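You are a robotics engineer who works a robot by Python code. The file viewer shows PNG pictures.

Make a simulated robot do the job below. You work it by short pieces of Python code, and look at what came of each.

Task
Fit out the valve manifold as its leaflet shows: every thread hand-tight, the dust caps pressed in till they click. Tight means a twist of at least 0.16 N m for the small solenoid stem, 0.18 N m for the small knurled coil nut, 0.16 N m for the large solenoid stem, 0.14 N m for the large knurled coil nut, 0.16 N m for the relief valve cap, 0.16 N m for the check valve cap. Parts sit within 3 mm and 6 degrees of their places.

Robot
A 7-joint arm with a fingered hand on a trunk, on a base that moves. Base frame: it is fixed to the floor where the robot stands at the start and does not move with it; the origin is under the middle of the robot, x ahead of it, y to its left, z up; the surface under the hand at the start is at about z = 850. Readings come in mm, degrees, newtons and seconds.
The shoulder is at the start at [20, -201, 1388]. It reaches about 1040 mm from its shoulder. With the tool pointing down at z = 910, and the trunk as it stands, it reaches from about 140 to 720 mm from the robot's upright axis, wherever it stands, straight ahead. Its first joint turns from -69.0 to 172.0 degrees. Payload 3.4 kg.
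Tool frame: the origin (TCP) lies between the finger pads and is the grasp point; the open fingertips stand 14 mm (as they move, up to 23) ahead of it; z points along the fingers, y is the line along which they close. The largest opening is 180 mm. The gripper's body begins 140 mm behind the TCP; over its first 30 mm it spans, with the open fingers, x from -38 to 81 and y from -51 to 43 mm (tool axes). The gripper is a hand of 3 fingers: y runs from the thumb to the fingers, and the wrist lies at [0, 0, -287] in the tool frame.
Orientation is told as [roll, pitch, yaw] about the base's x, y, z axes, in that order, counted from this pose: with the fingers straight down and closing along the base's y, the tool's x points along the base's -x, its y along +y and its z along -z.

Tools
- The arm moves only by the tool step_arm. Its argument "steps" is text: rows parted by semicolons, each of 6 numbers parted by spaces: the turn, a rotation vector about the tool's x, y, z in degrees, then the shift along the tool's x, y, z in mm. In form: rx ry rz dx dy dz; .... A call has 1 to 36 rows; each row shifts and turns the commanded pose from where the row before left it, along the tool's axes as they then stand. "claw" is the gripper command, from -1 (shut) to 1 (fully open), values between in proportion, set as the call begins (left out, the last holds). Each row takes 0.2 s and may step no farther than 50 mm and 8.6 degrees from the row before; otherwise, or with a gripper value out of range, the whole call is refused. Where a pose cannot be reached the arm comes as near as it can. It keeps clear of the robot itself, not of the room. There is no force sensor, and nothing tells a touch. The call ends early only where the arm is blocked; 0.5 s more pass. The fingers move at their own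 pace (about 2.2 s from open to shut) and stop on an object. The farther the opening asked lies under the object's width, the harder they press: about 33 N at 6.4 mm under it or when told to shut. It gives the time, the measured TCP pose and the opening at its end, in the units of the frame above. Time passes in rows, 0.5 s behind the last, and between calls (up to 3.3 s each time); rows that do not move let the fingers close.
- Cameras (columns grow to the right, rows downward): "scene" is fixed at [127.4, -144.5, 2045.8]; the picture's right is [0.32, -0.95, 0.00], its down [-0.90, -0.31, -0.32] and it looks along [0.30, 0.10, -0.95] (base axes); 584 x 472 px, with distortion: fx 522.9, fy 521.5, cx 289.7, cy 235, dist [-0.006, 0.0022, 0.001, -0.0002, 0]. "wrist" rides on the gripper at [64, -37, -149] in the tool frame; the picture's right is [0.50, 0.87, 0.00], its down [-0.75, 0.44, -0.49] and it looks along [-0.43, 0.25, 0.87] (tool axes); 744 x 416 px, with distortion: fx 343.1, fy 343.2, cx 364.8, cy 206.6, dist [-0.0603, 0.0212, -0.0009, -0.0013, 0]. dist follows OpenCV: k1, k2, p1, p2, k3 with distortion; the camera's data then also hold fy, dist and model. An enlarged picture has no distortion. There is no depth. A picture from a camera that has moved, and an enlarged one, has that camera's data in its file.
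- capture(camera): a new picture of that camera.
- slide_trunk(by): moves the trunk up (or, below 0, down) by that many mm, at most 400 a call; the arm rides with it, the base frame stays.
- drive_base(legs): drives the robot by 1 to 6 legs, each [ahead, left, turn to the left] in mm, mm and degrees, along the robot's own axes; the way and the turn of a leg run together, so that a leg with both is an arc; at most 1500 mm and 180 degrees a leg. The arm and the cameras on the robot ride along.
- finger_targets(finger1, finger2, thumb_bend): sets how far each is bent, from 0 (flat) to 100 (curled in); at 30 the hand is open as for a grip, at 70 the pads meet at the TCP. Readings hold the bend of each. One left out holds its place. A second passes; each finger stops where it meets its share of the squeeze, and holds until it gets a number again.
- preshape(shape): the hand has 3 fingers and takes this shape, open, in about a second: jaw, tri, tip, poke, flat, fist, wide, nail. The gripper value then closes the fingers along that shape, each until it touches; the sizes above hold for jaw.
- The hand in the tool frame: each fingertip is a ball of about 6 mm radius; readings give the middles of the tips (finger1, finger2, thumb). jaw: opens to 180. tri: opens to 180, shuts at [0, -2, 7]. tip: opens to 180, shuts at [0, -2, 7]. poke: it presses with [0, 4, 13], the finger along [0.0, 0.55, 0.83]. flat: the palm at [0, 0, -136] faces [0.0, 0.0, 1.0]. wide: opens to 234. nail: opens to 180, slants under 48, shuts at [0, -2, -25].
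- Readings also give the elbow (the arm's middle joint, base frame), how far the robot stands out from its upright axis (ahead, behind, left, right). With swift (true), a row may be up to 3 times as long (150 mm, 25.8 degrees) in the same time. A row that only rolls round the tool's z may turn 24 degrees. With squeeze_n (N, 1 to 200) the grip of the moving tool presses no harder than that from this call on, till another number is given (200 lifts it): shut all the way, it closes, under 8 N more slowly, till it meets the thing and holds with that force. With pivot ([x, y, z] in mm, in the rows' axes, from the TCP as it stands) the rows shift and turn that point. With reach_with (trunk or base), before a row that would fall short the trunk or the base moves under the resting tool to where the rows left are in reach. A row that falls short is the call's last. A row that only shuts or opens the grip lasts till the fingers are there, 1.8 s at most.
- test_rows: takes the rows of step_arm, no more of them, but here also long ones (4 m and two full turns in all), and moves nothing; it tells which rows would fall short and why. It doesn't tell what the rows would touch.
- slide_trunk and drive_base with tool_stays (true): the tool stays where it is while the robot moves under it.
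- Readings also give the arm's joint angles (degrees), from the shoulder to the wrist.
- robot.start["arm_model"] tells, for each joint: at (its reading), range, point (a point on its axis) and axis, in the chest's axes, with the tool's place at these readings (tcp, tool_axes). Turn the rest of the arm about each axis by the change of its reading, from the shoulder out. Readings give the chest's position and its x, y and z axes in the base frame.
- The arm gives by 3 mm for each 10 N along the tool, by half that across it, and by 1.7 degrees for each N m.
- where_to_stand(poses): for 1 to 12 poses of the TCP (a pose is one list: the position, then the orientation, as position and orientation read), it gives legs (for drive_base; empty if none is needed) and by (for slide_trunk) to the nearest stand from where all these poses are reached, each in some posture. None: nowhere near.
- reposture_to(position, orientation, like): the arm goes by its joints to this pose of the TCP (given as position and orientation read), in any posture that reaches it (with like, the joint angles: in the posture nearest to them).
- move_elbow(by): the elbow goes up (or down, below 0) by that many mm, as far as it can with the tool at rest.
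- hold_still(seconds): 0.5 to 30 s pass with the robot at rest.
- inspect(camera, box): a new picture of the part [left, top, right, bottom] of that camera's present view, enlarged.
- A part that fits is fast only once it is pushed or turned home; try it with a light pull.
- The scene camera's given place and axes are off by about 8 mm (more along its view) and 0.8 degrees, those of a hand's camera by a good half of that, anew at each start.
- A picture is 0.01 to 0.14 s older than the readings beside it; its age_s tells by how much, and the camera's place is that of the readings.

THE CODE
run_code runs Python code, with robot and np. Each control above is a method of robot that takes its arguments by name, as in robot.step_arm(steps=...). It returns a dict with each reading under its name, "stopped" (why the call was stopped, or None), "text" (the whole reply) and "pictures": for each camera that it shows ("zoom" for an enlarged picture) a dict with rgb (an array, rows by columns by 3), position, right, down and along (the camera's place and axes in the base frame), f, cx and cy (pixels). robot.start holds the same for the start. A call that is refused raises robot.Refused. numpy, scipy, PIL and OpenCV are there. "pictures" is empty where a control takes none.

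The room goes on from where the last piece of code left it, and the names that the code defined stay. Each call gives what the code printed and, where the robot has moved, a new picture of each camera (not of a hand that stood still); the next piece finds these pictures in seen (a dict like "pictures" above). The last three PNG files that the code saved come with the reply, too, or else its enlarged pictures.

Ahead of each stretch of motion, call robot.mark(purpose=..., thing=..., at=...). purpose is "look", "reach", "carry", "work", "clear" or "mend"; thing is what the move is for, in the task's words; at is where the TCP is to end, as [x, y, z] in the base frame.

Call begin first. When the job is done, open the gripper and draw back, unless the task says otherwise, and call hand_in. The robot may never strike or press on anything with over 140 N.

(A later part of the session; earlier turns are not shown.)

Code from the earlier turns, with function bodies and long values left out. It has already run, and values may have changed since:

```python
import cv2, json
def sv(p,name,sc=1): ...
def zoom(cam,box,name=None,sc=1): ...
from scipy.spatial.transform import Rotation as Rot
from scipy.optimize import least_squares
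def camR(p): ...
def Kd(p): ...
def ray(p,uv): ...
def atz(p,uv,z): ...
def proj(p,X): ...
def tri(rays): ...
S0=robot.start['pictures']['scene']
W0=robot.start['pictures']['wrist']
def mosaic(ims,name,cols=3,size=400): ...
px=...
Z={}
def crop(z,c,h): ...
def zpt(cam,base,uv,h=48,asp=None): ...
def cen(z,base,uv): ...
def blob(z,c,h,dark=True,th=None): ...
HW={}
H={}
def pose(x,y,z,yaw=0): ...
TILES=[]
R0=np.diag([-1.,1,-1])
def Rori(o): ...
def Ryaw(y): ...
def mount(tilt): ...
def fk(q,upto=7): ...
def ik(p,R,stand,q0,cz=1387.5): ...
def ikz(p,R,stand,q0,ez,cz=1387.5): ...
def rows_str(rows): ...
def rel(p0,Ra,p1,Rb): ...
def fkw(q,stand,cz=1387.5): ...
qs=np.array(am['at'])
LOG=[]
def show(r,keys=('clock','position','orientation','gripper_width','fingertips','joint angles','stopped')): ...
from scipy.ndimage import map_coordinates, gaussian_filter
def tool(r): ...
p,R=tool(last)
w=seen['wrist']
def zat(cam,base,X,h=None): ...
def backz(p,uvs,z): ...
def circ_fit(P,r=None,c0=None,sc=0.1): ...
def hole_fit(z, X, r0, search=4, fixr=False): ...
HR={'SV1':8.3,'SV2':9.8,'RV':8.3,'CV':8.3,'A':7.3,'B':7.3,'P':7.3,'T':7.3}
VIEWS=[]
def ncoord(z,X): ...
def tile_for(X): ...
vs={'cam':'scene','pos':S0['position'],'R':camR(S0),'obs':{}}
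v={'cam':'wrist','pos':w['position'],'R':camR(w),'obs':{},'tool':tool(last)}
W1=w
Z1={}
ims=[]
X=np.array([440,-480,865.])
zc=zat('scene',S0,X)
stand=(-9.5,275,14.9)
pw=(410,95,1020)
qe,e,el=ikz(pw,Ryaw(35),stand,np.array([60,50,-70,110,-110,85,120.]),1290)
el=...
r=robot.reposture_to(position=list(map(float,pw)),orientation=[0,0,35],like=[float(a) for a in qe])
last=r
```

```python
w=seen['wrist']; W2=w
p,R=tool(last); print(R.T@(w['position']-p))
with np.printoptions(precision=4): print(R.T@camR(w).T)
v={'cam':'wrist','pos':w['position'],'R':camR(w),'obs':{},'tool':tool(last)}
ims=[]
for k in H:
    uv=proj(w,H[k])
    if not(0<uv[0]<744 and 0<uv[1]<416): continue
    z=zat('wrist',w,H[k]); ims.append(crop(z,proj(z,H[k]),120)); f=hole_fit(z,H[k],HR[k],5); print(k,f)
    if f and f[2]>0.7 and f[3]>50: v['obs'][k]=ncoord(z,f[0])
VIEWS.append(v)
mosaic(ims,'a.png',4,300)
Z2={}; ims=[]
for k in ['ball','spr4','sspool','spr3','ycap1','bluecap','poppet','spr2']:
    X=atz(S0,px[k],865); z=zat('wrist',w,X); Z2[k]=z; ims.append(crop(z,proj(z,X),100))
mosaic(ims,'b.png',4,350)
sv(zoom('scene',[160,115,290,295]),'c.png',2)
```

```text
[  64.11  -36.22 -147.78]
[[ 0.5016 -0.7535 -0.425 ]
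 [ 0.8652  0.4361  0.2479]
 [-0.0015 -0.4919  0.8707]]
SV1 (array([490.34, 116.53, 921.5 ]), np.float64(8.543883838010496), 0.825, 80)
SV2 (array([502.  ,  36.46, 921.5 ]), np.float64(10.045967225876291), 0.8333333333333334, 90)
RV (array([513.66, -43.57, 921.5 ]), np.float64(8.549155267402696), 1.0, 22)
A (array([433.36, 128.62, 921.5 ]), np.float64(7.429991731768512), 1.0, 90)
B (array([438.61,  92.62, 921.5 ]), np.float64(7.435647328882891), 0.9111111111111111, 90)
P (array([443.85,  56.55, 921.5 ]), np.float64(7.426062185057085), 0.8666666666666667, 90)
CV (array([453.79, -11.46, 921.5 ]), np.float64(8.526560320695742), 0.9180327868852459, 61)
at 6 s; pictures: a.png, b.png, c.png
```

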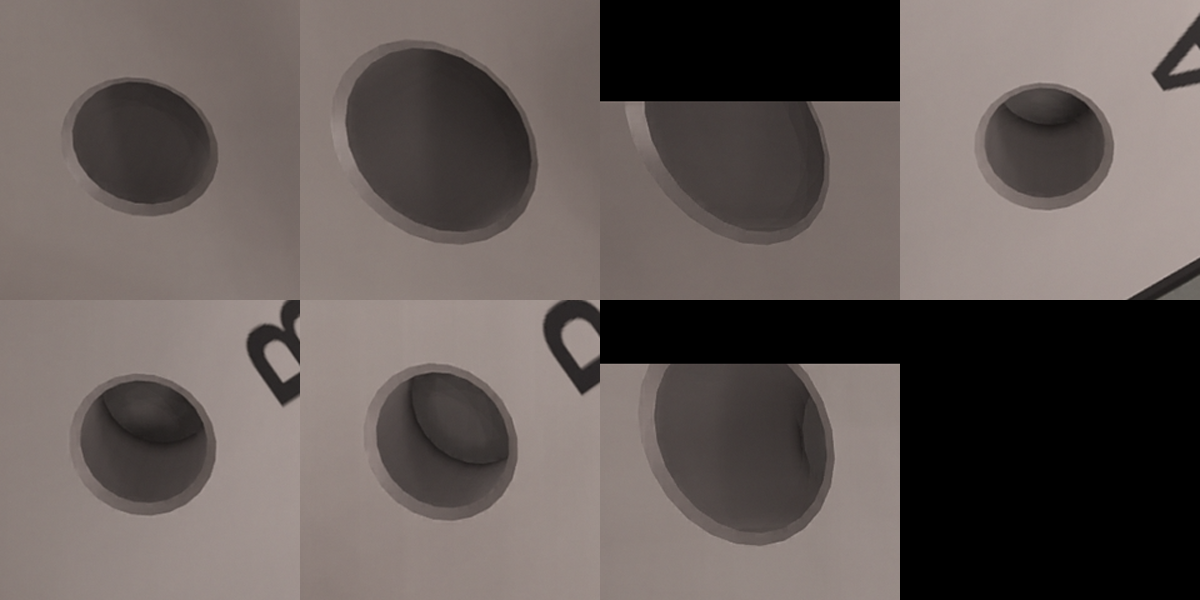

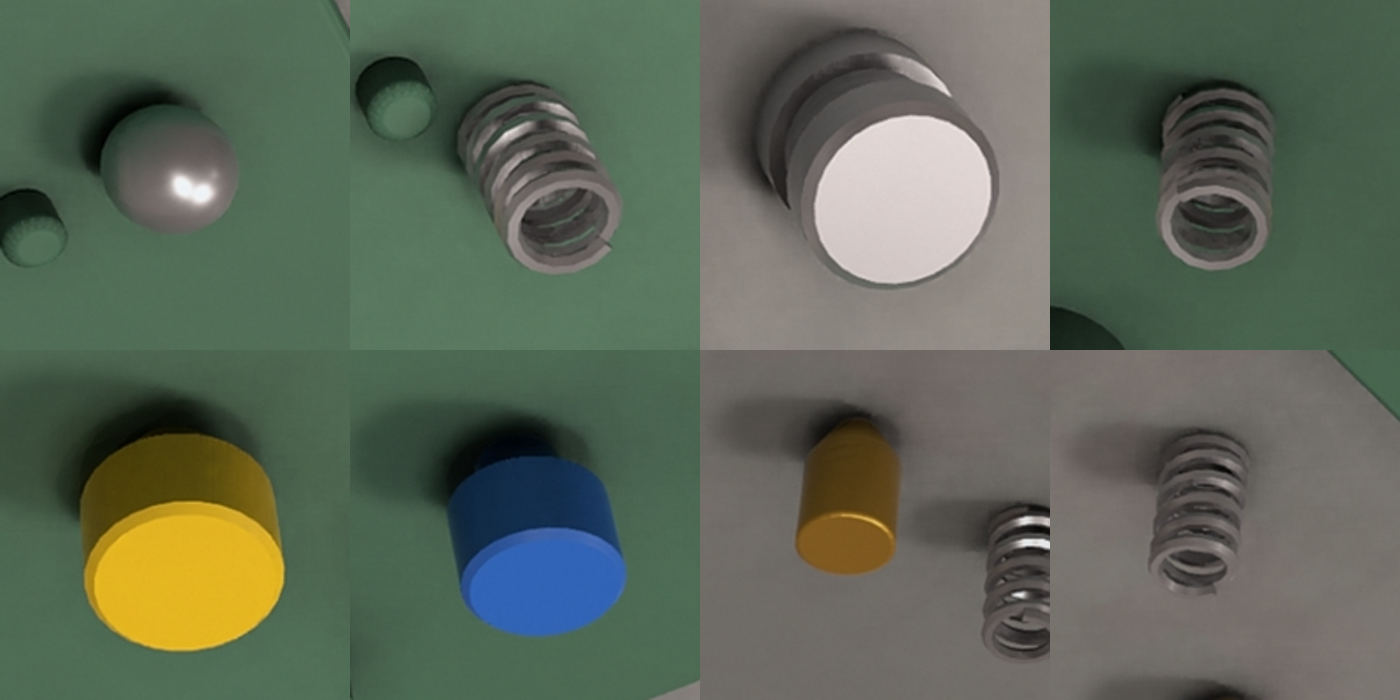

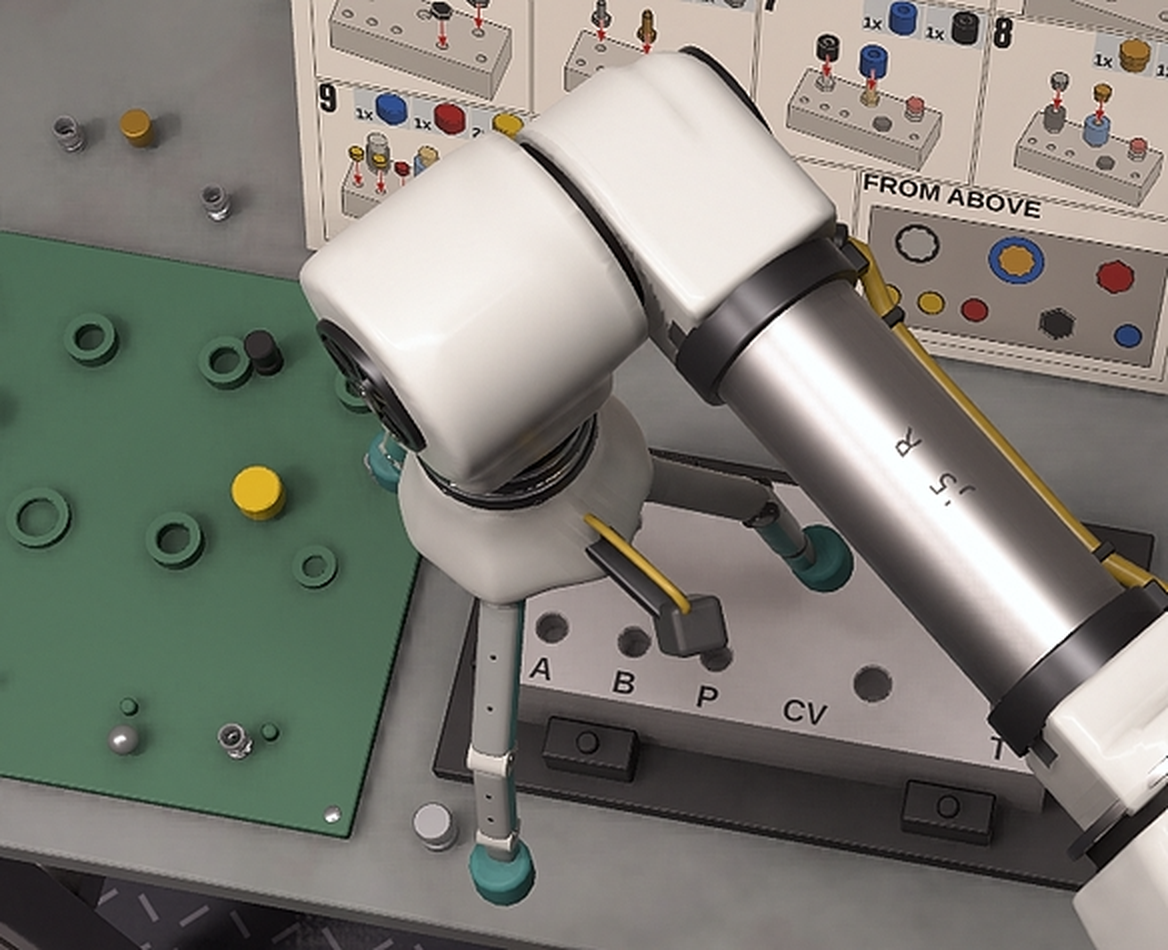

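```python
MR=mount(29.5); MP=np.array([64.1,-37,-149.])
def tcp_cam(w):
    Rt=camR(w).T@MR.T; U,_,Vt=np.linalg.svd(Rt); Rt=U@Vt
    return np.array(w['position'])-Rt@MP,Rt
def eul(R): return Rot.from_matrix(R@R0.T).as_euler('xyz',degrees=True)
CMD={'p':np.array([410,95,1020.]),'R':Ryaw(35),'yaw':35.}
def claw(w): return float(np.clip(w/90-1,-1,1))
def send(poses,w=None,sq=None,test=False,**kw):
    # poses: list of (p,R) absolute commanded poses, one per row
    global last
    p,R=CMD['p'],CMD['R']; rows=[]
    for q,B in poses:
        r_=np.round(rel(p,R,q,B),3); rows.append(r_); p=p+R@r_[3:]; R=R@Rot.from_rotvec(np.radians(r_[:3])).as_matrix()
    if test: return robot.test_rows(steps=rows_str(rows))['text']
    if w is not None: kw['claw']=claw(w)
    if sq is not None: kw['squeeze_n']=sq
    r=robot.step_arm(steps=rows_str(rows),**kw); last=r; LOG.append({k:v for k,v in r.items() if k!='pictures'})
    CMD['p'],CMD['R']=p,R
    if r['stopped']: print('STOPPED',r['text'])
    return r
def wpic():
    return last['pictures']['wrist'] if last.get('pictures') and 'wrist' in last['pictures'] else robot.capture(camera='wrist')['pictures']['wrist']
def rep(tag=''):
    w=wpic(); p,R=tcp_cam(w)
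    print(tag,'t',last['clock'],'cmd',CMD['p'],'dev',p-CMD['p'],'rot',np.degrees(Rot.from_matrix(R@CMD['R'].T).as_rotvec()),'read',np.array(last['position'])-CMD['p'],'\n   w',last['gripper_width'],'tips',last['fingertips'],'q',last['joint angles'],'yaw',round(CMD['yaw'],1))
    return w
def path(vias,yaw=None,vmax=42,acc=14,blend=35,vend=None,wmax=7.5,yspan=(0,1)):
    P=[CMD['p']]+[np.array(v,float) for v in vias]; pts=[P[0]]
    for i in range(1,len(P)-1):
        a,b,c=P[i-1],P[i],P[i+1]; la,lc=np.linalg.norm(a-b),np.linalg.norm(c-b)
        da,dc=min(blend,la*0.5),min(blend,lc*0.5); A=b+(a-b)/la*da; C=b+(c-b)/lc*dc
        for t in np.linspace(0,1,15): pts.append((1-t)**2*A+2*t*(1-t)*b+t*t*C)
    pts.append(P[-1]); pts=np.array(pts); s=np.r_[0,np.cumsum(np.linalg.norm(np.diff(pts,axis=0),axis=1))]; L=s[-1]
    y0=CMD['yaw']; y1=y0 if yaw is None else yaw; dy=abs(y1-y0)
    for n in range(1,37):
        k=np.arange(n); vv=np.minimum(vmax,np.minimum(acc*(k+0.6),(vend or acc)*(n-k-0.4)))
        if vv.sum()>=L and dy/n/(yspan[1]-yspan[0])<=wmax*0.9: break
    ss=np.cumsum(vv)/vv.sum()*L
    tt=np.clip(((k+1)/n-yspan[0])/(yspan[1]-yspan[0]),0,1); tt=0.8*tt+0.2*(3*tt**2-2*tt**3)
    out=[(np.array([np.interp(a,s,pts[:,j]) for j in range(3)]),Ryaw(y0+(y1-y0)*t)) for a,t in zip(ss,tt)]
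    return out,y1
def go(vias,yaw=None,w=None,sq=None,test=False,hold=0,pre=0,**kw):
    poses,y1=path(vias,yaw,**kw); poses=[(CMD['p'],CMD['R'])]*pre+poses+[poses[-1]]*hold
    if test: return send(poses,test=True)
    r=send(poses,w,sq); CMD['yaw']=y1; return r
print(tcp_cam(W2)[0],eul(tcp_cam(W2)[1]),tcp_cam(W0)[0],eul(tcp_cam(W0)[1]),tcp_cam(W1)[0])
# ball centre from two views
def c2ray(z,X,h,uv,size=350): 
    c=np.round(proj(z,X)); return ray(z,c-h+(np.array(uv)+0.5)*2*h/size-0.5)
r1=c2ray(Z['ball'],atz(S0,px['ball'],860),55,(533-350,878-700)); r2=c2ray(Z2['ball'],atz(S0,px['ball'],865),100,(169,168))
print(tri([r1,r2]))
print(go([(360,270,975),(339,307,915)],40,test=True,blend=50))
```

```text
[ 408.99   95.61 1019.74] [ 0.16 -0.03 35.1 ] [ 433.78 -429.15 1203.44] [ 0.08  0.01 -0.14] [ 518.6   -25.55 1205.09]
(array([337.49, 305.5 , 864.1 ]), [0.14821416420766628, 0.14821416420762046])
every row is in reach
fingertips at the last pose, as now bent (base frame): [[245.0, 290.0, 908.0], [372.0, 397.0, 908.0], [401.0, 233.0, 908.0]]
at 6 s; pictures: scene, wrist
```

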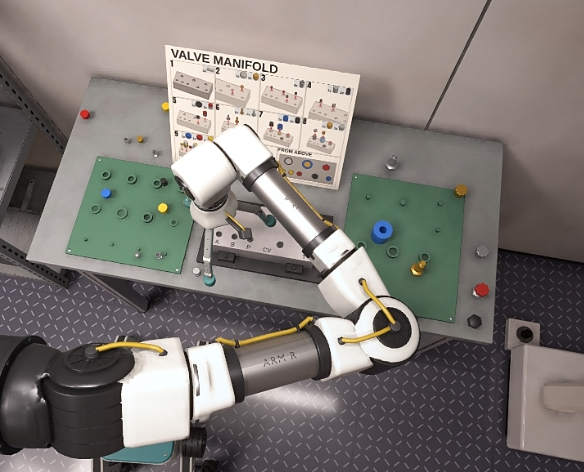

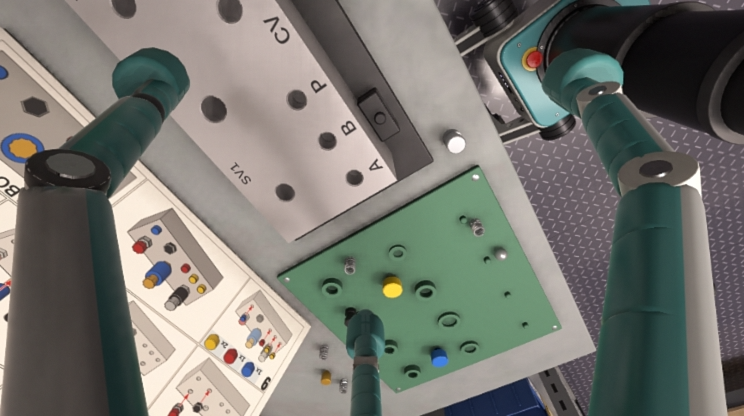

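```python
go([(355,275,980),(338,306,912)],40,w=28,blend=50,vmax=34)
w=rep(); W3=w
z=zat('wrist',w,[338,306,864],1.3); sv(z,'a.png',1.5)
sv(zoom('scene',[85,170,205,290]),'b.png',1.5)
```

```text
t 8.6 cmd [338. 306. 912.] dev [-0.63  0.1   1.23] rot [ 0.04  0.26 -0.11] read [ 0.2 -1.5  0.7] 
   w 23.2 tips [[7.5, 4.5, 3.4], [-7.2, 3.5, 3.3], [-0.3, -10.5, 4.5]] q [44.3, 35.9, -66.5, 116.6, -125.1, 99.6, 134.9] yaw 40
at 9 s; pictures: scene, wrist, a.png, b.png
```

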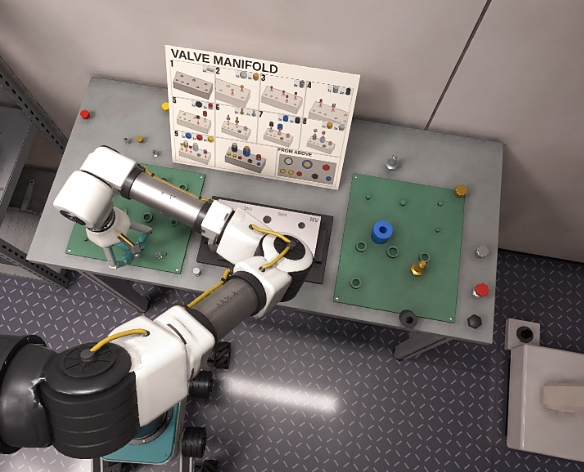

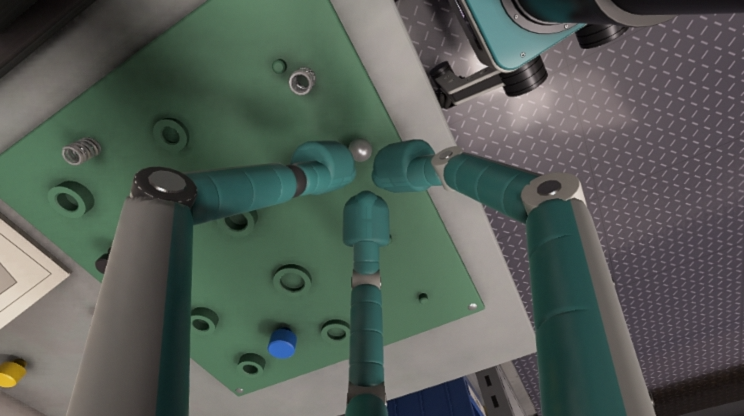

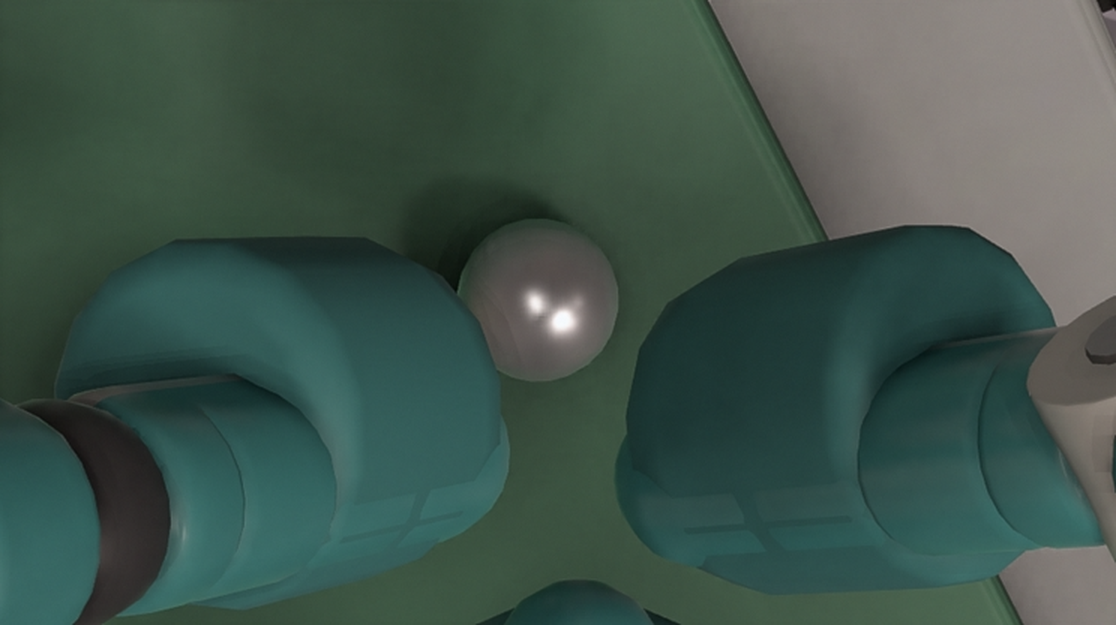

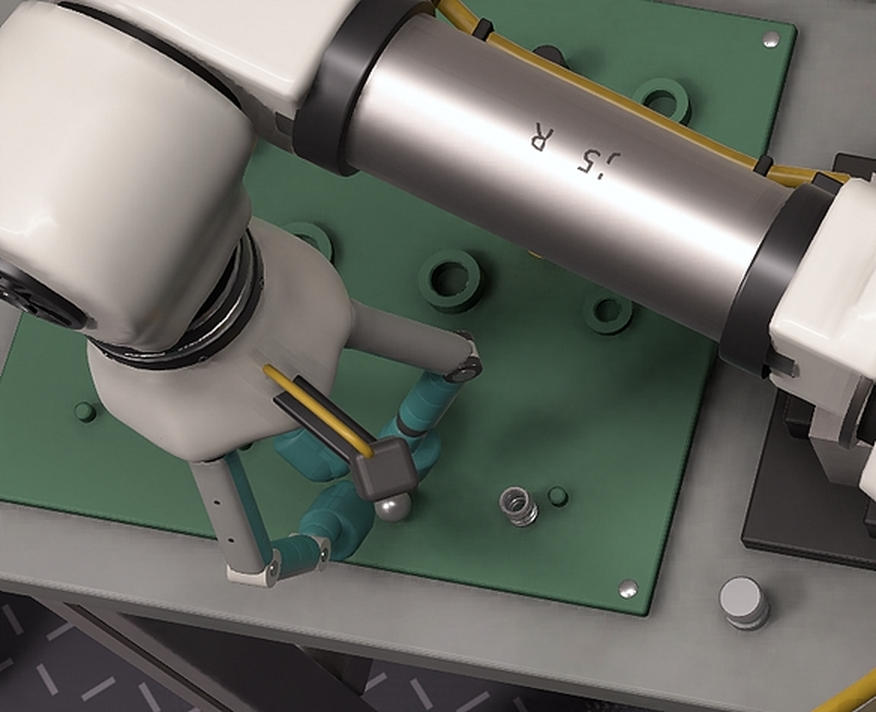

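```python
r=robot.capture(camera='wrist'); print(r['text']); w=r['pictures']['wrist']; print(tcp_cam(w)[0]-CMD['p'])
print(last['text'])
z=zoom('wrist',[260,120,470,260],'a.png',2)
z2=zoom('scene',[95,215,185,285],'b.png',2)
print(np.abs(w['rgb'].astype(int)-W3['rgb']).mean())
sv(np.vstack([W3['rgb'][100:300,220:520],w['rgb'][100:300,220:520]]),'c.png',2.5)
```

```text
taken
[-0.63  0.1   1.23]
clock: 8.6
position: [338.2, 304.5, 912.7]
orientation: [0.2, 0.1, 39.7]
gripper_width: 23.2
shape: jaw
bend: [70.0, 70.0, 65.0]
fingertips: [[7.5, 4.5, 3.4], [-7.2, 3.5, 3.3], [-0.3, -10.5, 4.5]]
joint angles: [44.3, 35.9, -66.5, 116.6, -125.1, 99.6, 134.9]
elbow: [343.6, -49.7, 1162.0]
joints allow a turn about the tool's z of: [50.0, -320.0]
trunk travel left (down, up): [-494.0, 48.0]
robot x, y, heading: [-6.8, 275.3, 14.8]
stands out: [455.0, 284.0, 253.0, 485.0]
chest position: [-5.7, 272.2, 1387.5]
chest axes: [[0.9669, 0.2551, -0.0037], [-0.2551, 0.9669, 0.0036], [0.0044, -0.0025, 1.0]]
9.645429461331679
at 9 s; pictures: a.png, b.png, c.png
```

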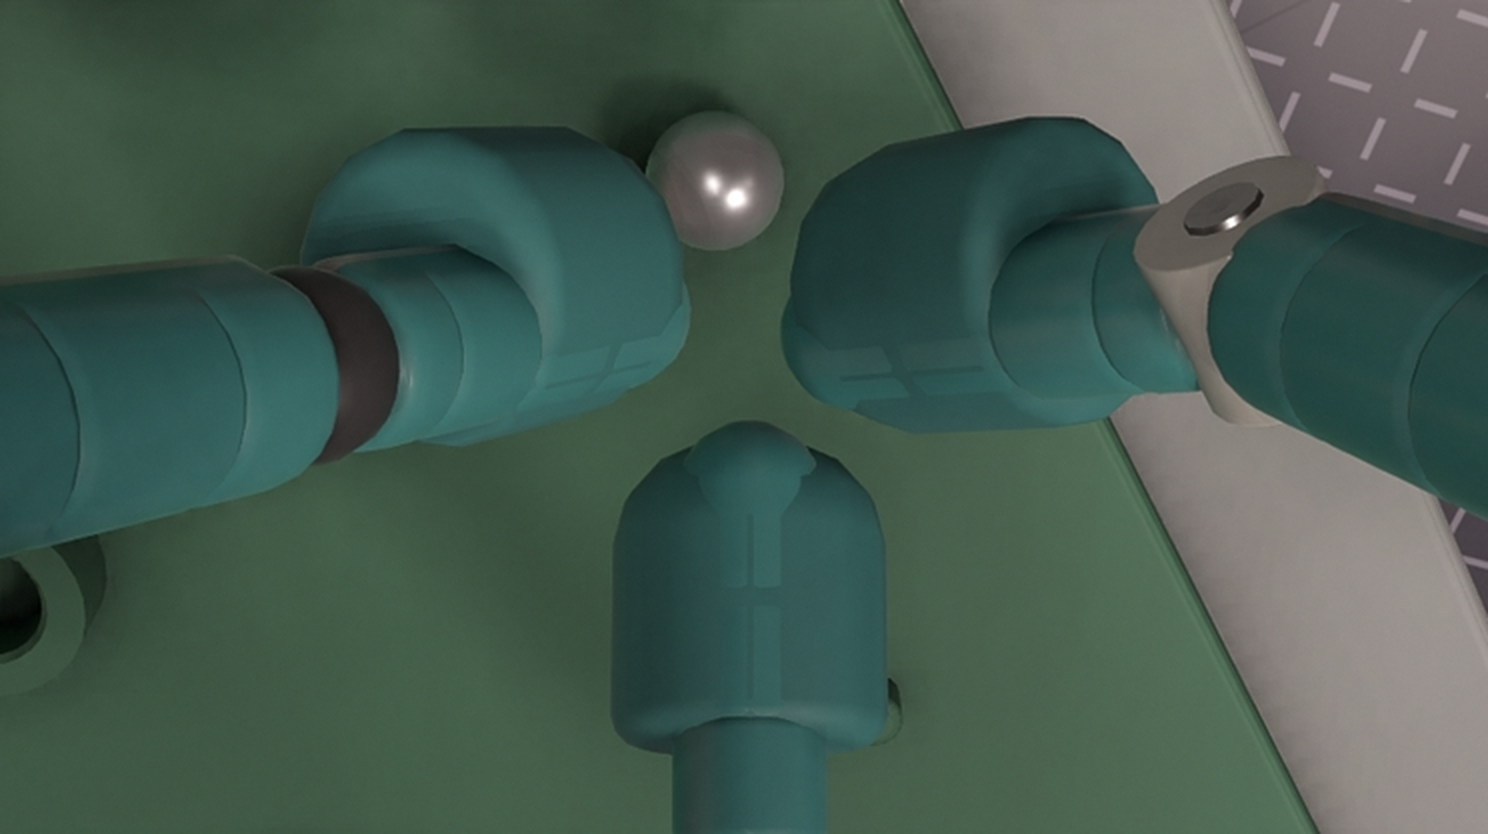

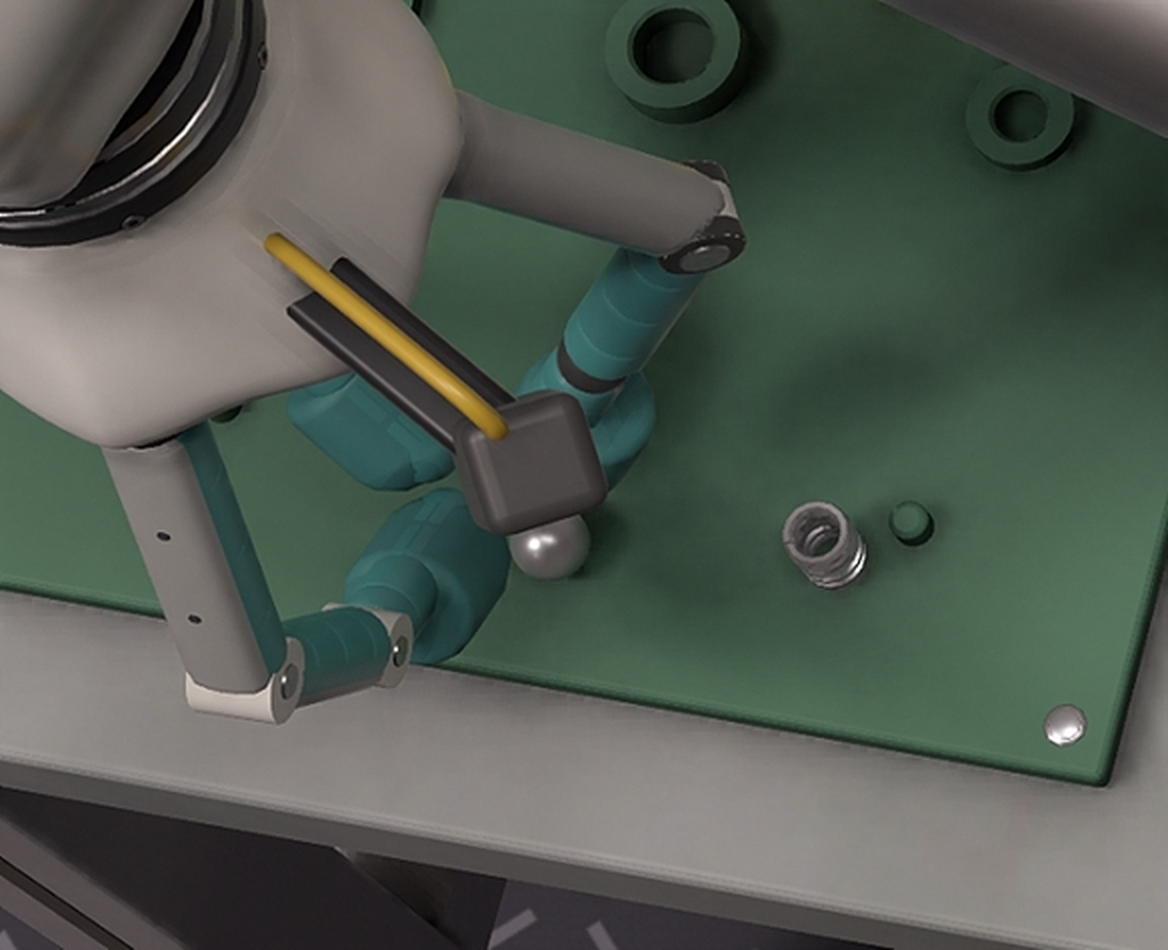

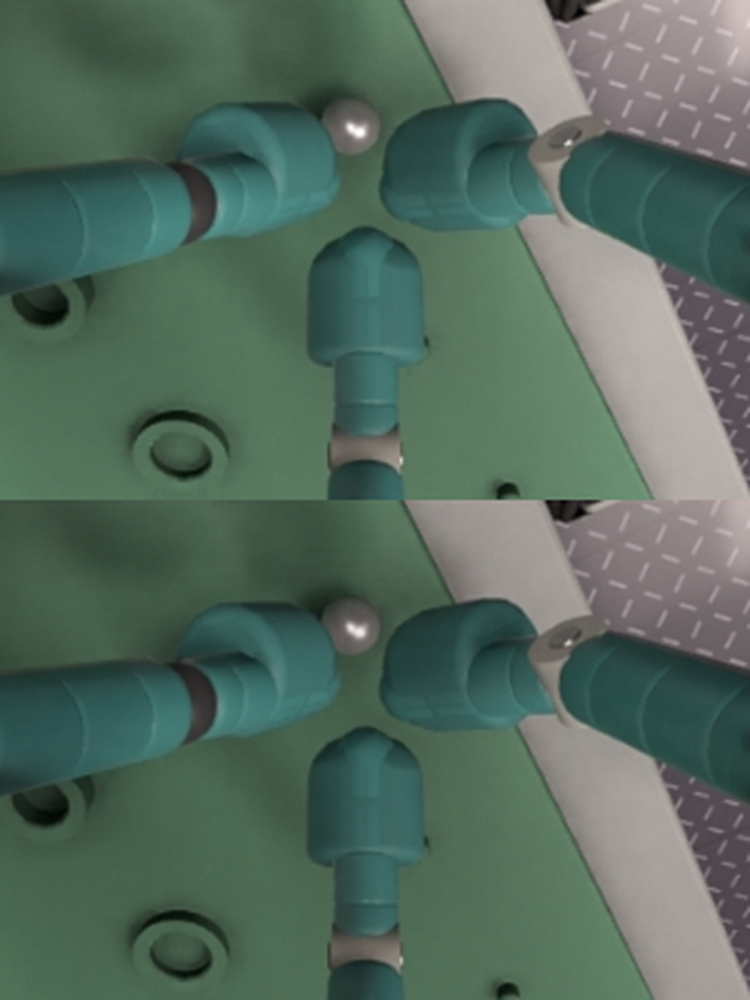

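```python
def draw_circ(im,z,X,r,col,sc=1,n=72):
    t=np.linspace(0,2*np.pi,n); uv=(proj(z,np.array(X)+np.c_[r*np.cos(t),r*np.sin(t),0*t])+0.5)*sc-0.5
    cv2.polylines(im,[np.round(uv*16).astype(np.int32)],False,col,1,cv2.LINE_AA,4)
def draw_sph(im,z,X,r,col,sc=1):
    v=np.array(X)-z['position']; v/=np.linalg.norm(v); a=np.cross(v,[0,0,1.]); a/=np.linalg.norm(a); b=np.cross(v,a)
    t=np.linspace(0,2*np.pi,60); uv=(proj(z,np.array(X)+r*(np.outer(np.cos(t),a)+np.outer(np.sin(t),b)))+0.5)*sc-0.5
    cv2.polylines(im,[np.round(uv*16).astype(np.int32)],False,col,1,cv2.LINE_AA,4)
def big(z,sc=2): return cv2.resize(z['rgb'],None,fx=sc,fy=sc,interpolation=cv2.INTER_CUBIC)
p,R=tcp_cam(z); im=big(z)
for t in last['fingertips']: draw_sph(im,z,p+R@np.array(t),6,(255,255,0),2)
draw_sph(im,z,[337.5,305.5,864.1],6.7,(255,0,0),2)
sv(im,'a.png')
r3=ray(z,(np.array([715,180])+0.5)/2-0.5)
print(tri([r1,r2,r3]),tri([r2,r3]),tri([r1,r3]))
ZH3=z
```

```text
(array([337.94, 303.83, 866.09]), [1.2364096590014515, 0.07059767969264252, 1.2792285140825297]) (array([338.39, 302.2 , 868.07]), [0.30908119185110655, 0.3090811918510729]) (array([339.  , 306.21, 859.49]), [1.2435181045559363, 1.2435181045559878])
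at 9 s; pictures: a.png
```

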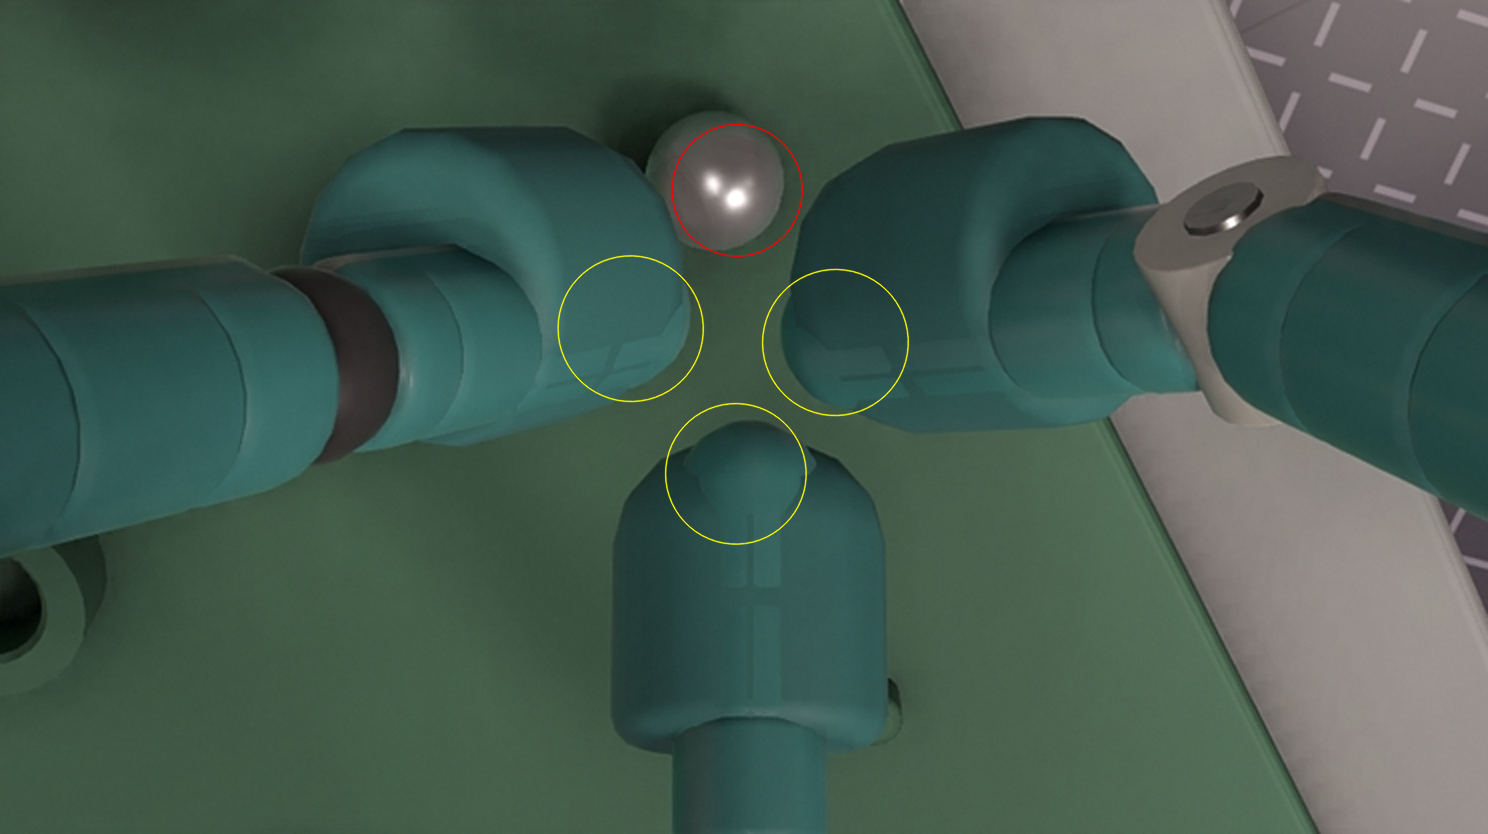

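```python
def gimg(z,s=0.8): return gaussian_filter(z['rgb'].astype(float),(s,s,0))
def prof(g,uv): return np.stack([map_coordinates(g[...,c],[uv[:,1],uv[:,0]],order=1,mode='nearest') for c in range(3)],1)
def inside(g,uv): return uv.min()>=1 and uv[:,0].max()<g.shape[1]-2 and uv[:,1].max()<g.shape[0]-2
def sphere_fit(z,X,r,search=2.5):
    g=gimg(z); o=np.array(z['position']); X=np.array(X,float)
    for it in range(3):
        v=X-o; D=np.linalg.norm(v); v/=D; a=np.cross(v,[1,0,0.]); a/=np.linalg.norm(a); b=np.cross(v,a); pts=[]
        s=search if it==0 else 0.7; rr=np.arange(r-s,r+s,0.03)
        for t in np.radians(np.arange(0,360,4)):
            uv=proj(z,X+np.outer(rr,np.cos(t)*a+np.sin(t)*b)); pr=prof(g,uv); ch=(pr[:,1]-pr[:,0])/(pr.sum(1)+30); d=np.gradient(ch); j=np.argmax(d); pts.append([rr[j]*np.cos(t),rr[j]*np.sin(t)])
        c,r,res=circ_fit(np.array(pts)); X=X+c[0]*a+c[1]*b
    return X,r/np.linalg.norm(X-o),np.mean(np.abs(res)<0.15)
def edge_circle(z,X,r,search=1.5,fixr=True,arc=None,sign=0,tol=0.15):
    g=gimg(z); X=np.array(X,float).copy()
    for it in range(3):
        s=search if it==0 else min(search,0.6); rr=np.arange(r-s,r+s,0.03); pts=[]
        for t in np.radians(np.arange(*(arc or (0,360)),4)):
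            P=X+np.c_[rr*np.cos(t),rr*np.sin(t),0*rr]; uv=proj(z,P)
            if not inside(g,uv): continue
            pr=np.log(prof(g,uv)+15); G=np.gradient(pr,axis=0); d=np.linalg.norm(G,axis=1) if sign==0 else sign*G.sum(1); j=np.argmax(d)
            if 0<j<len(rr)-1: pts.append(P[j,:2])
        if len(pts)<10: return None
        c,r,res=circ_fit(np.array(pts),r if (fixr or it==0) else None,X); X[:2]=c
    return X,r,float(np.mean(np.abs(res)<tol)),len(pts)
V3={'cam':'wrist','pos':W3['position'],'R':camR(W3),'obs':{}}; VIEWS.append(V3)
BALL=[]
for zz,rr_,V in [(Z['ball'],r1,VIEWS[0]),(Z2['ball'],r2,VIEWS[2]),(ZH3,r3,V3)]:
    X=rr_[0]+rr_[1]*(865-rr_[0][2])/rr_[1][2]; f=sphere_fit(zz,X,6.9,1.0); print(f,f[1]*np.linalg.norm(f[0]-zz['position'])); V['obs']['ball']=ncoord(zz,f[0]); BALL.append(f[1])
# rings on the left mat: scene pixels
rings={'r1':(177,218),'r2':(148,217),'r3':(121,213),'r4':(95,209),'r5':(183,188),'r6':(106,175),'r7':(132,179)}
ims=[];ZR={}
for k,uv in rings.items():
    X=atz(S0,uv,864); t=tile_for(X); ims.append(crop(t,proj(t,X),50))
    zz=zat('wrist',W3,X); ZR[k]=zz; ims.append(crop(zz,proj(zz,X),130))
mosaic(ims,'a.png',4,300)
```

```text
(array([337.14, 305.33, 865.09]), np.float64(0.00534708728529602), np.float64(0.7222222222222222)) 6.848494418194363
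(array([337.85, 304.86, 865.04]), np.float64(0.017154241584264585), np.float64(0.5666666666666667)) 7.080325401425485
(array([339.18, 303.45, 865.03]), np.float64(0.03375173428486522), np.float64(0.7)) 7.088168372187794
at 9 s; pictures: a.png
```

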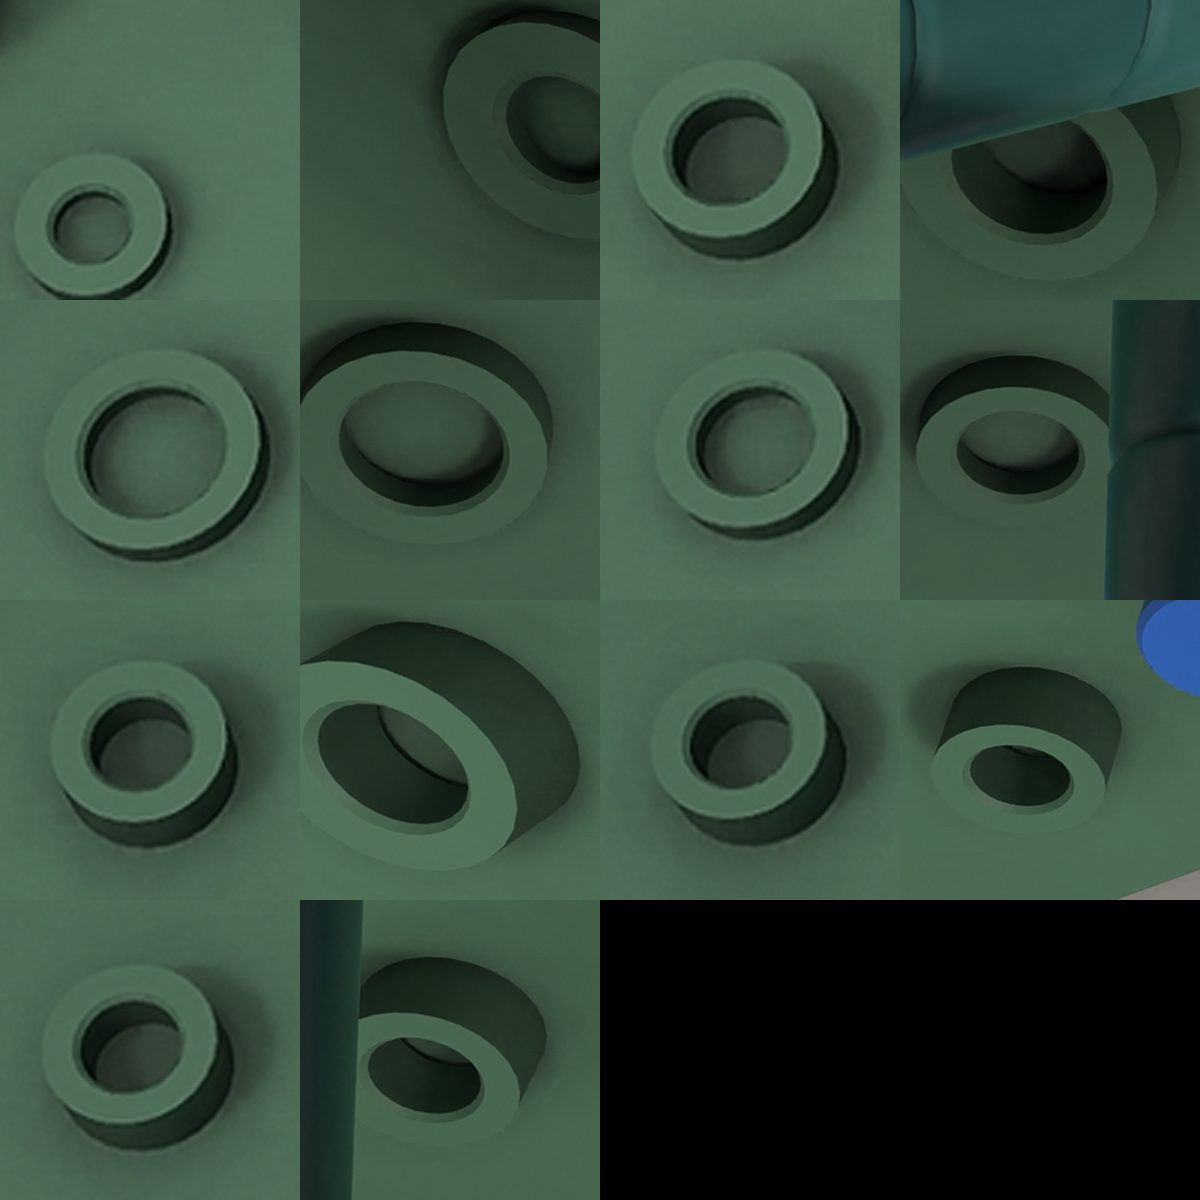

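```python
def manual(z,X,h,uv,size,zz):
    o,v=c2ray(z,X,h,uv,size); return o+v*(zz-o[2])/v[2]
def addobs(V,k,z,X): V['obs'][k]=ncoord(z,X)
# cap tops (outer edge of the flat top face)
cfg=[('ycap1',Z['ycap1'],860,55,(1218-1050,516-350),0),('ycap1',Z1['ycap1'],865,70,(1258-1050,572-350),1),('ycap1',Z2['ycap1'],865,100,(184,582-350),2),
('bluecap',Z['bluecap'],860,55,(166,868-700),0),('bluecap',Z1['bluecap'],865,70,(213,923-700),1),('bluecap',Z2['bluecap'],865,100,(543-350,587-350),2),
('sspool',Z['sspool'],860,55,(1206-1050,870-700),0),('sspool',Z2['sspool'],865,100,(903-700,199),2),
('redcap',Z['redcap'],860,55,(158,138),0),('redcap',Z1['redcap'],865,70,(160,234),1),
('poppet',Z['poppet'],860,55,(1240-1050,158),0),('poppet',Z1['poppet'],865,70,(1197-1050,211),1),('poppet',Z2['poppet'],865,100,(846-700,546-350),2),
('bspool',Z['bspool'],860,55,(491-350,484-350),0),('bspool',Z1['bspool'],865,70,(568-350,612-350),1),
('spr4',Z['spr4'],860,55,(853-700,866-700),0),('spr4',Z1['spr4'],865,70,(923-700,918-700),1),('spr4',Z2['spr4'],865,100,(564-350,222),2),
('spr3',Z['spr3'],860,55,(868-700,511-350),0),('spr3',Z1['spr3'],865,70,(890-700,576-350),1),('spr3',Z2['spr3'],865,100,(1213-1050,227),2),
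('spr2',Z['spr2'],860,55,(164,485-350),0),('spr2',Z1['spr2'],865,70,(146,587-350),1),('spr2',Z2['spr2'],865,100,(1192-1050,566-350),2),
('spr1',Z['spr1'],860,55,(882-700,155),0),('spr1',Z1['spr1'],865,70,(846-700,212),1)]
for k,zz,z0,h,uv,vi in cfg:
    X=manual(zz,atz(S0,px[k],z0),h,uv,350,878); addobs(VIEWS[vi],k,zz,X)
# start view
V0={'cam':'wrist','pos':W0['position'],'R':camR(W0),'obs':{}}; VIEWS.append(V0)
for k,(o,v) in HW.items(): V0['obs'][k]=ncoord(W0,o+v*500)
Z3={};ims=[]
for k in ['bluecap','spr4','spr3','poppet']:
    X,_=tri([(V['pos'],(lambda d:d/np.linalg.norm(d))(V['R'].T@np.r_[V['obs'][k],1])) for V in VIEWS if k in V['obs']]); print(k,X,_)
    zz=zat('wrist',W3,X); Z3[k]=(zz,X); ims.append(crop(zz,proj(zz,X),130))
mosaic(ims,'a.png',4,350)
```

```text
bluecap [457.03 439.97 876.28] [1.835732399426486, 1.71752631253035, 0.34820305305312993]
spr4 [353.33 258.83 872.07] [0.9636757656234349, 1.5621304292330473, 0.8542164105757653]
spr3 [497.43 247.56 872.45] [1.685964897588427, 1.4460961048765177, 0.32488849001711123]
poppet [624.19 425.73 867.99] [1.9554519141969984, 1.8593443710058393, 0.10307514095912693]
at 9 s; pictures: a.png
```

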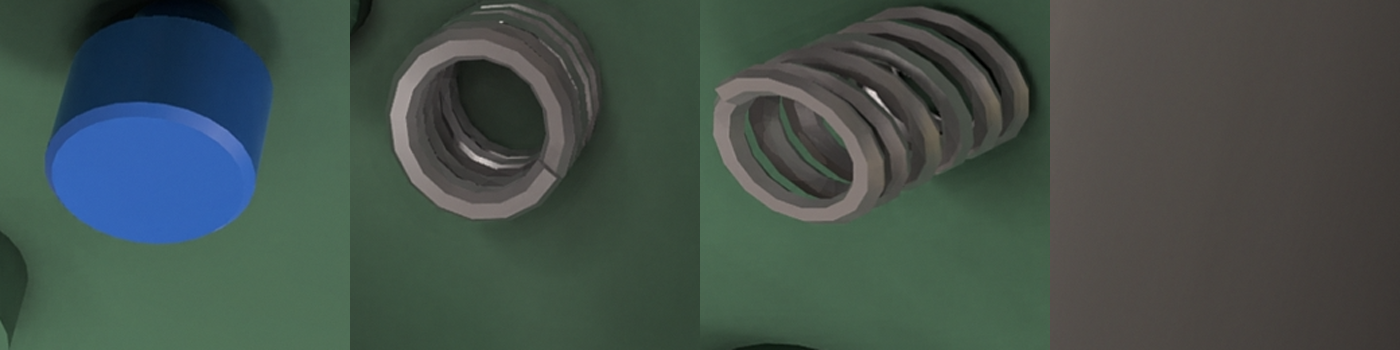

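```python
for k,uv in {'bluecap':(152,179),'spr4':(478-350,130),'spr3':(797-700,149)}.items():
    zz,X=Z3[k]; addobs(V3,k,zz,manual(zz,X,130,uv,350,X[2]))
SIG={}
for k in ['spr1','spr2','spr3','spr4']: SIG[k]=2.5
def bundle(sp=0.4,sr=0.06,verbose=True):
    names=sorted({k for V in VIEWS for k in V['obs'] if sum(k in U['obs'] for U in VIEWS)>1})
    X0={}
    for k in names:
        X0[k]=tri([(V['pos'],(lambda d:d/np.linalg.norm(d))(V['R'].T@np.r_[V['obs'][k],1])) for V in VIEWS if k in V['obs']])[0]
    nv=len(VIEWS)
    def cams(x):
        out=[]
        for i,V in enumerate(VIEWS):
            e=x[0:6] if V['cam']=='wrist' else x[6:12]; n=x[12+6*i:18+6*i]
            Rc=V['R'].T; pos=V['pos']+Rc@e[:3]+n[:3]; Rc=Rot.from_rotvec(np.radians(n[3:])).as_matrix()@Rc@Rot.from_rotvec(np.radians(e[3:])).as_matrix(); out.append((pos,Rc))
        return out
    def f(x):
        P={k:x[12+6*nv+3*j:15+6*nv+3*j] for j,k in enumerate(names)}; res=[x[0:3]/3,x[3:6]/0.35,x[6:9]/6,x[9:12]/0.6]
        for i,(V,(pos,Rc)) in enumerate(zip(VIEWS,cams(x))):
            n=x[12+6*i:18+6*i]; s=1 if V['cam']=='wrist' else 0.01; res+=[n[:3]/sp/s,n[3:]/sr/s]
            for k,o in V['obs'].items():
                if k in P:
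                    c=Rc.T@(P[k]-pos); res.append((c[:2]/c[2]-o)*c[2]/(0.05+c[2]*1e-4)/SIG.get(k,1 if k in H else 1.5)/V.get('sig',1))
        hz=np.array([P[k][2] for k in H]); res.append((hz-hz.mean())/0.03)
        return np.concatenate(res)
    x0=np.r_[np.zeros(12+6*nv),np.concatenate([X0[k] for k in names])]
    s=least_squares(f,x0,loss='soft_l1'); x=s.x; C=np.linalg.inv(s.jac.T@s.jac); sd=np.sqrt(np.diag(C))
    P={k:x[12+6*nv+3*j:15+6*nv+3*j] for j,k in enumerate(names)}
    if verbose:
        print('cost',s.cost,len(s.fun)-len(x),'wrist',x[:6],sd[:6],'\n scene',x[6:12],sd[6:12]); print(x[12:12+6*nv].reshape(-1,6))
        for j,k in enumerate(names): print(k,P[k],sd[12+6*nv+3*j:15+6*nv+3*j])
    return x[:6],x[6:12],P
V0['sig']=3
EW,ES,PT=bundle()
```

```text
cost 12.146462663018585 67 wrist [-2.8   0.7   0.03  0.11  0.08  0.06] [2.37 2.26 2.66 0.12 0.12 0.14] 
 scene [-1.35  1.92  0.89  0.2   0.2   0.1 ] [3.39 3.32 3.04 0.17 0.15 0.14]
[[-0.    0.   -0.   -0.   -0.   -0.  ]
 [-0.06 -0.31 -0.34 -0.03  0.02  0.06]
 [ 0.3  -0.07  0.29 -0.01 -0.06 -0.04]
 [-0.22  0.2  -0.13 -0.01  0.02 -0.02]
 [ 0.01  0.13  0.17  0.08 -0.01  0.01]]
A [435.72 126.76 924.1 ] [2.4  2.47 2.92]
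B [440.89  91.04 924.1 ] [2.38 2.44 2.92]
CV [455.87 -12.16 924.1 ] [2.34 2.39 2.92]
P [446.06  55.29 924.1 ] [2.36 2.42 2.92]
RV [515.23 -44.04 924.1 ] [2.42 2.5  2.92]
SV1 [492.16 114.69 924.1 ] [2.49 2.56 2.92]
SV2 [503.69  35.31 924.09] [2.45 2.52 2.92]
T [464.25 -69.72 924.1 ] [2.34 2.38 2.92]
ball [341.   302.31 867.13] [2.45 2.47 2.95]
bluecap [459.2  435.39 879.23] [2.81 2.89 2.96]
bspool [533.4  315.1  881.87] [2.78 2.9  3.05]
poppet [625.76 421.93 869.86] [3.11 3.23 3.08]
redcap [646.57 586.58 870.82] [3.37 3.64 3.16]
spr1 [613.22 453.61 868.38] [3.13 3.39 3.21]
spr2 [602.52 371.53 868.74] [3.01 3.15 3.11]
spr3 [498.78 243.09 877.1 ] [2.62 2.69 2.92]
spr4 [356.07 254.15 877.11] [2.43 2.42 2.92]
sspool [348.67 156.26 874.23] [2.32 2.34 3.08]
ycap1 [467.63 289.48 879.29] [2.63 2.74 3.  ]
at 9 s; pictures: none, as the robot has not moved
```

```python
TOOLOBS=[(np.array([0,0,4.]),np.array([0.9,0.0]),0.4)]  # tool point, seen offset (mm right, down), sigma
import inspect as _i
def tool_res(e):
    out=[]
    for X,off,sg in TOOLOBS:
        c0=MR.T@(X-MP); c=Rot.from_rotvec(np.radians(e[3:])).as_matrix().T@(c0-e[:3])
        out.append(((c[:2]/c[2]-c0[:2]/c0[2])*c0[2]-off)/sg)
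    return out
EXTRA=[]
def bundle(sp=0.3,sr=0.05,verbose=True):
    names=sorted({k for V in VIEWS for k in V['obs'] if sum(k in U['obs'] for U in VIEWS)>1})
    X0={k:tri([(V['pos'],(lambda d:d/np.linalg.norm(d))(V['R'].T@np.r_[V['obs'][k],1])) for V in VIEWS if k in V['obs']])[0] for k in names}
    nv=len(VIEWS); idx={k:j for j,k in enumerate(names)}
    def f(x):
        P=x[12+6*nv:].reshape(-1,3); res=[x[0:3]/3,x[3:6]/0.35,x[6:9]/6,x[9:12]/0.6]+tool_res(x[:6])
        Re={'wrist':Rot.from_rotvec(np.radians(x[3:6])).as_matrix(),'scene':Rot.from_rotvec(np.radians(x[9:12])).as_matrix()}
        N=x[12:12+6*nv].reshape(-1,6); RN=Rot.from_rotvec(np.radians(N[:,3:])).as_matrix()
        for i,V in enumerate(VIEWS):
            e=x[0:6] if V['cam']=='wrist' else x[6:12]; n=N[i]
            Rc=V['R'].T; pos=V['pos']+Rc@e[:3]+n[:3]; Rc=RN[i]@Rc@Re[V['cam']]
            s=1 if V['cam']=='wrist' else 0.01; res+=[n[:3]/sp/s,n[3:]/sr/s]
            ks=[k for k in V['obs'] if k in idx]
            if not ks: continue
            c=(P[[idx[k] for k in ks]]-pos)@Rc; o=np.array([V['obs'][k] for k in ks]); sg=np.array([SIG.get(k,1 if k in H else 1.5) for k in ks])*V.get('sig',1)
            res.append(((c[:,:2]/c[:,2:]-o)*(c[:,2]/(0.05+c[:,2]*1e-4)/sg)[:,None]).ravel())
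        hz=P[[idx[k] for k in H],2]; res.append((hz-hz.mean())/0.03)
        for k,zv,sg in EXTRA: res.append([(P[idx[k],2]-zv)/sg])
        return np.concatenate(res)
    x0=np.r_[np.zeros(12+6*nv),np.concatenate([X0[k] for k in names])]
    s=least_squares(f,x0,loss='soft_l1'); x=s.x; C=np.linalg.inv(s.jac.T@s.jac); sd=np.sqrt(np.diag(C))
    P={k:x[12+6*nv+3*j:15+6*nv+3*j] for j,k in enumerate(names)}
    if verbose:
        print('cost',s.cost,len(s.fun)-len(x),'wrist',x[:6],sd[:6],'\n scene',x[6:12],sd[6:12]); print(x[12:12+6*nv].reshape(-1,6))
        for j,k in enumerate(names): print(k,P[k],sd[12+6*nv+3*j:15+6*nv+3*j])
    return x[:6],x[6:12],P
EW,ES,PT=bundle(verbose=False); print(EW,PT['ball'],PT['CV'])
def cal(p):
    e=ES if p['position'][2]>1900 else EW; Rc=camR(p).T; q=dict(p); q['position']=np.array(p['position'])+Rc@e[:3]
    Rc=Rc@Rot.from_rotvec(np.radians(e[3:])).as_matrix(); q['right'],q['down'],q['along']=Rc.T; return q
b=PT['ball']
go([(b[0]+0.5,b[1],888)],w=46,vmax=10,acc=6)
w=rep(); print(last['bend'])
z=zoom('wrist',[260,120,470,260]); zc=cal(z); p,R=tcp_cam(z); im=big(z)
for t in last['fingertips']: draw_sph(im,zc,p+R@np.array(t),6,(255,255,0),2)
draw_sph(im,zc,b,7,(255,0,0),2); sv(im,'a.png')
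```

```text
[-1.28  0.43  0.3   0.14  0.1   0.02] [339.46 302.52 866.93] [454.46 -11.54 923.84]
 t 9.8 cmd [339.96 302.52 888.  ] dev [-0.87 -0.56  1.35] rot [ 0.07  0.33 -0.18] read [-0.96 -0.42  1.9 ] 
   w 45.8 tips [[25.2, 15.2, 7.3], [-26.0, 15.1, 7.2], [-0.8, -29.4, 6.4]] q [42.6, 36.4, -67.4, 114.7, -127.0, 96.8, 133.4] yaw 40
[60.0, 60.0, 60.0]
at 10 s; pictures: scene, wrist, a.png
```

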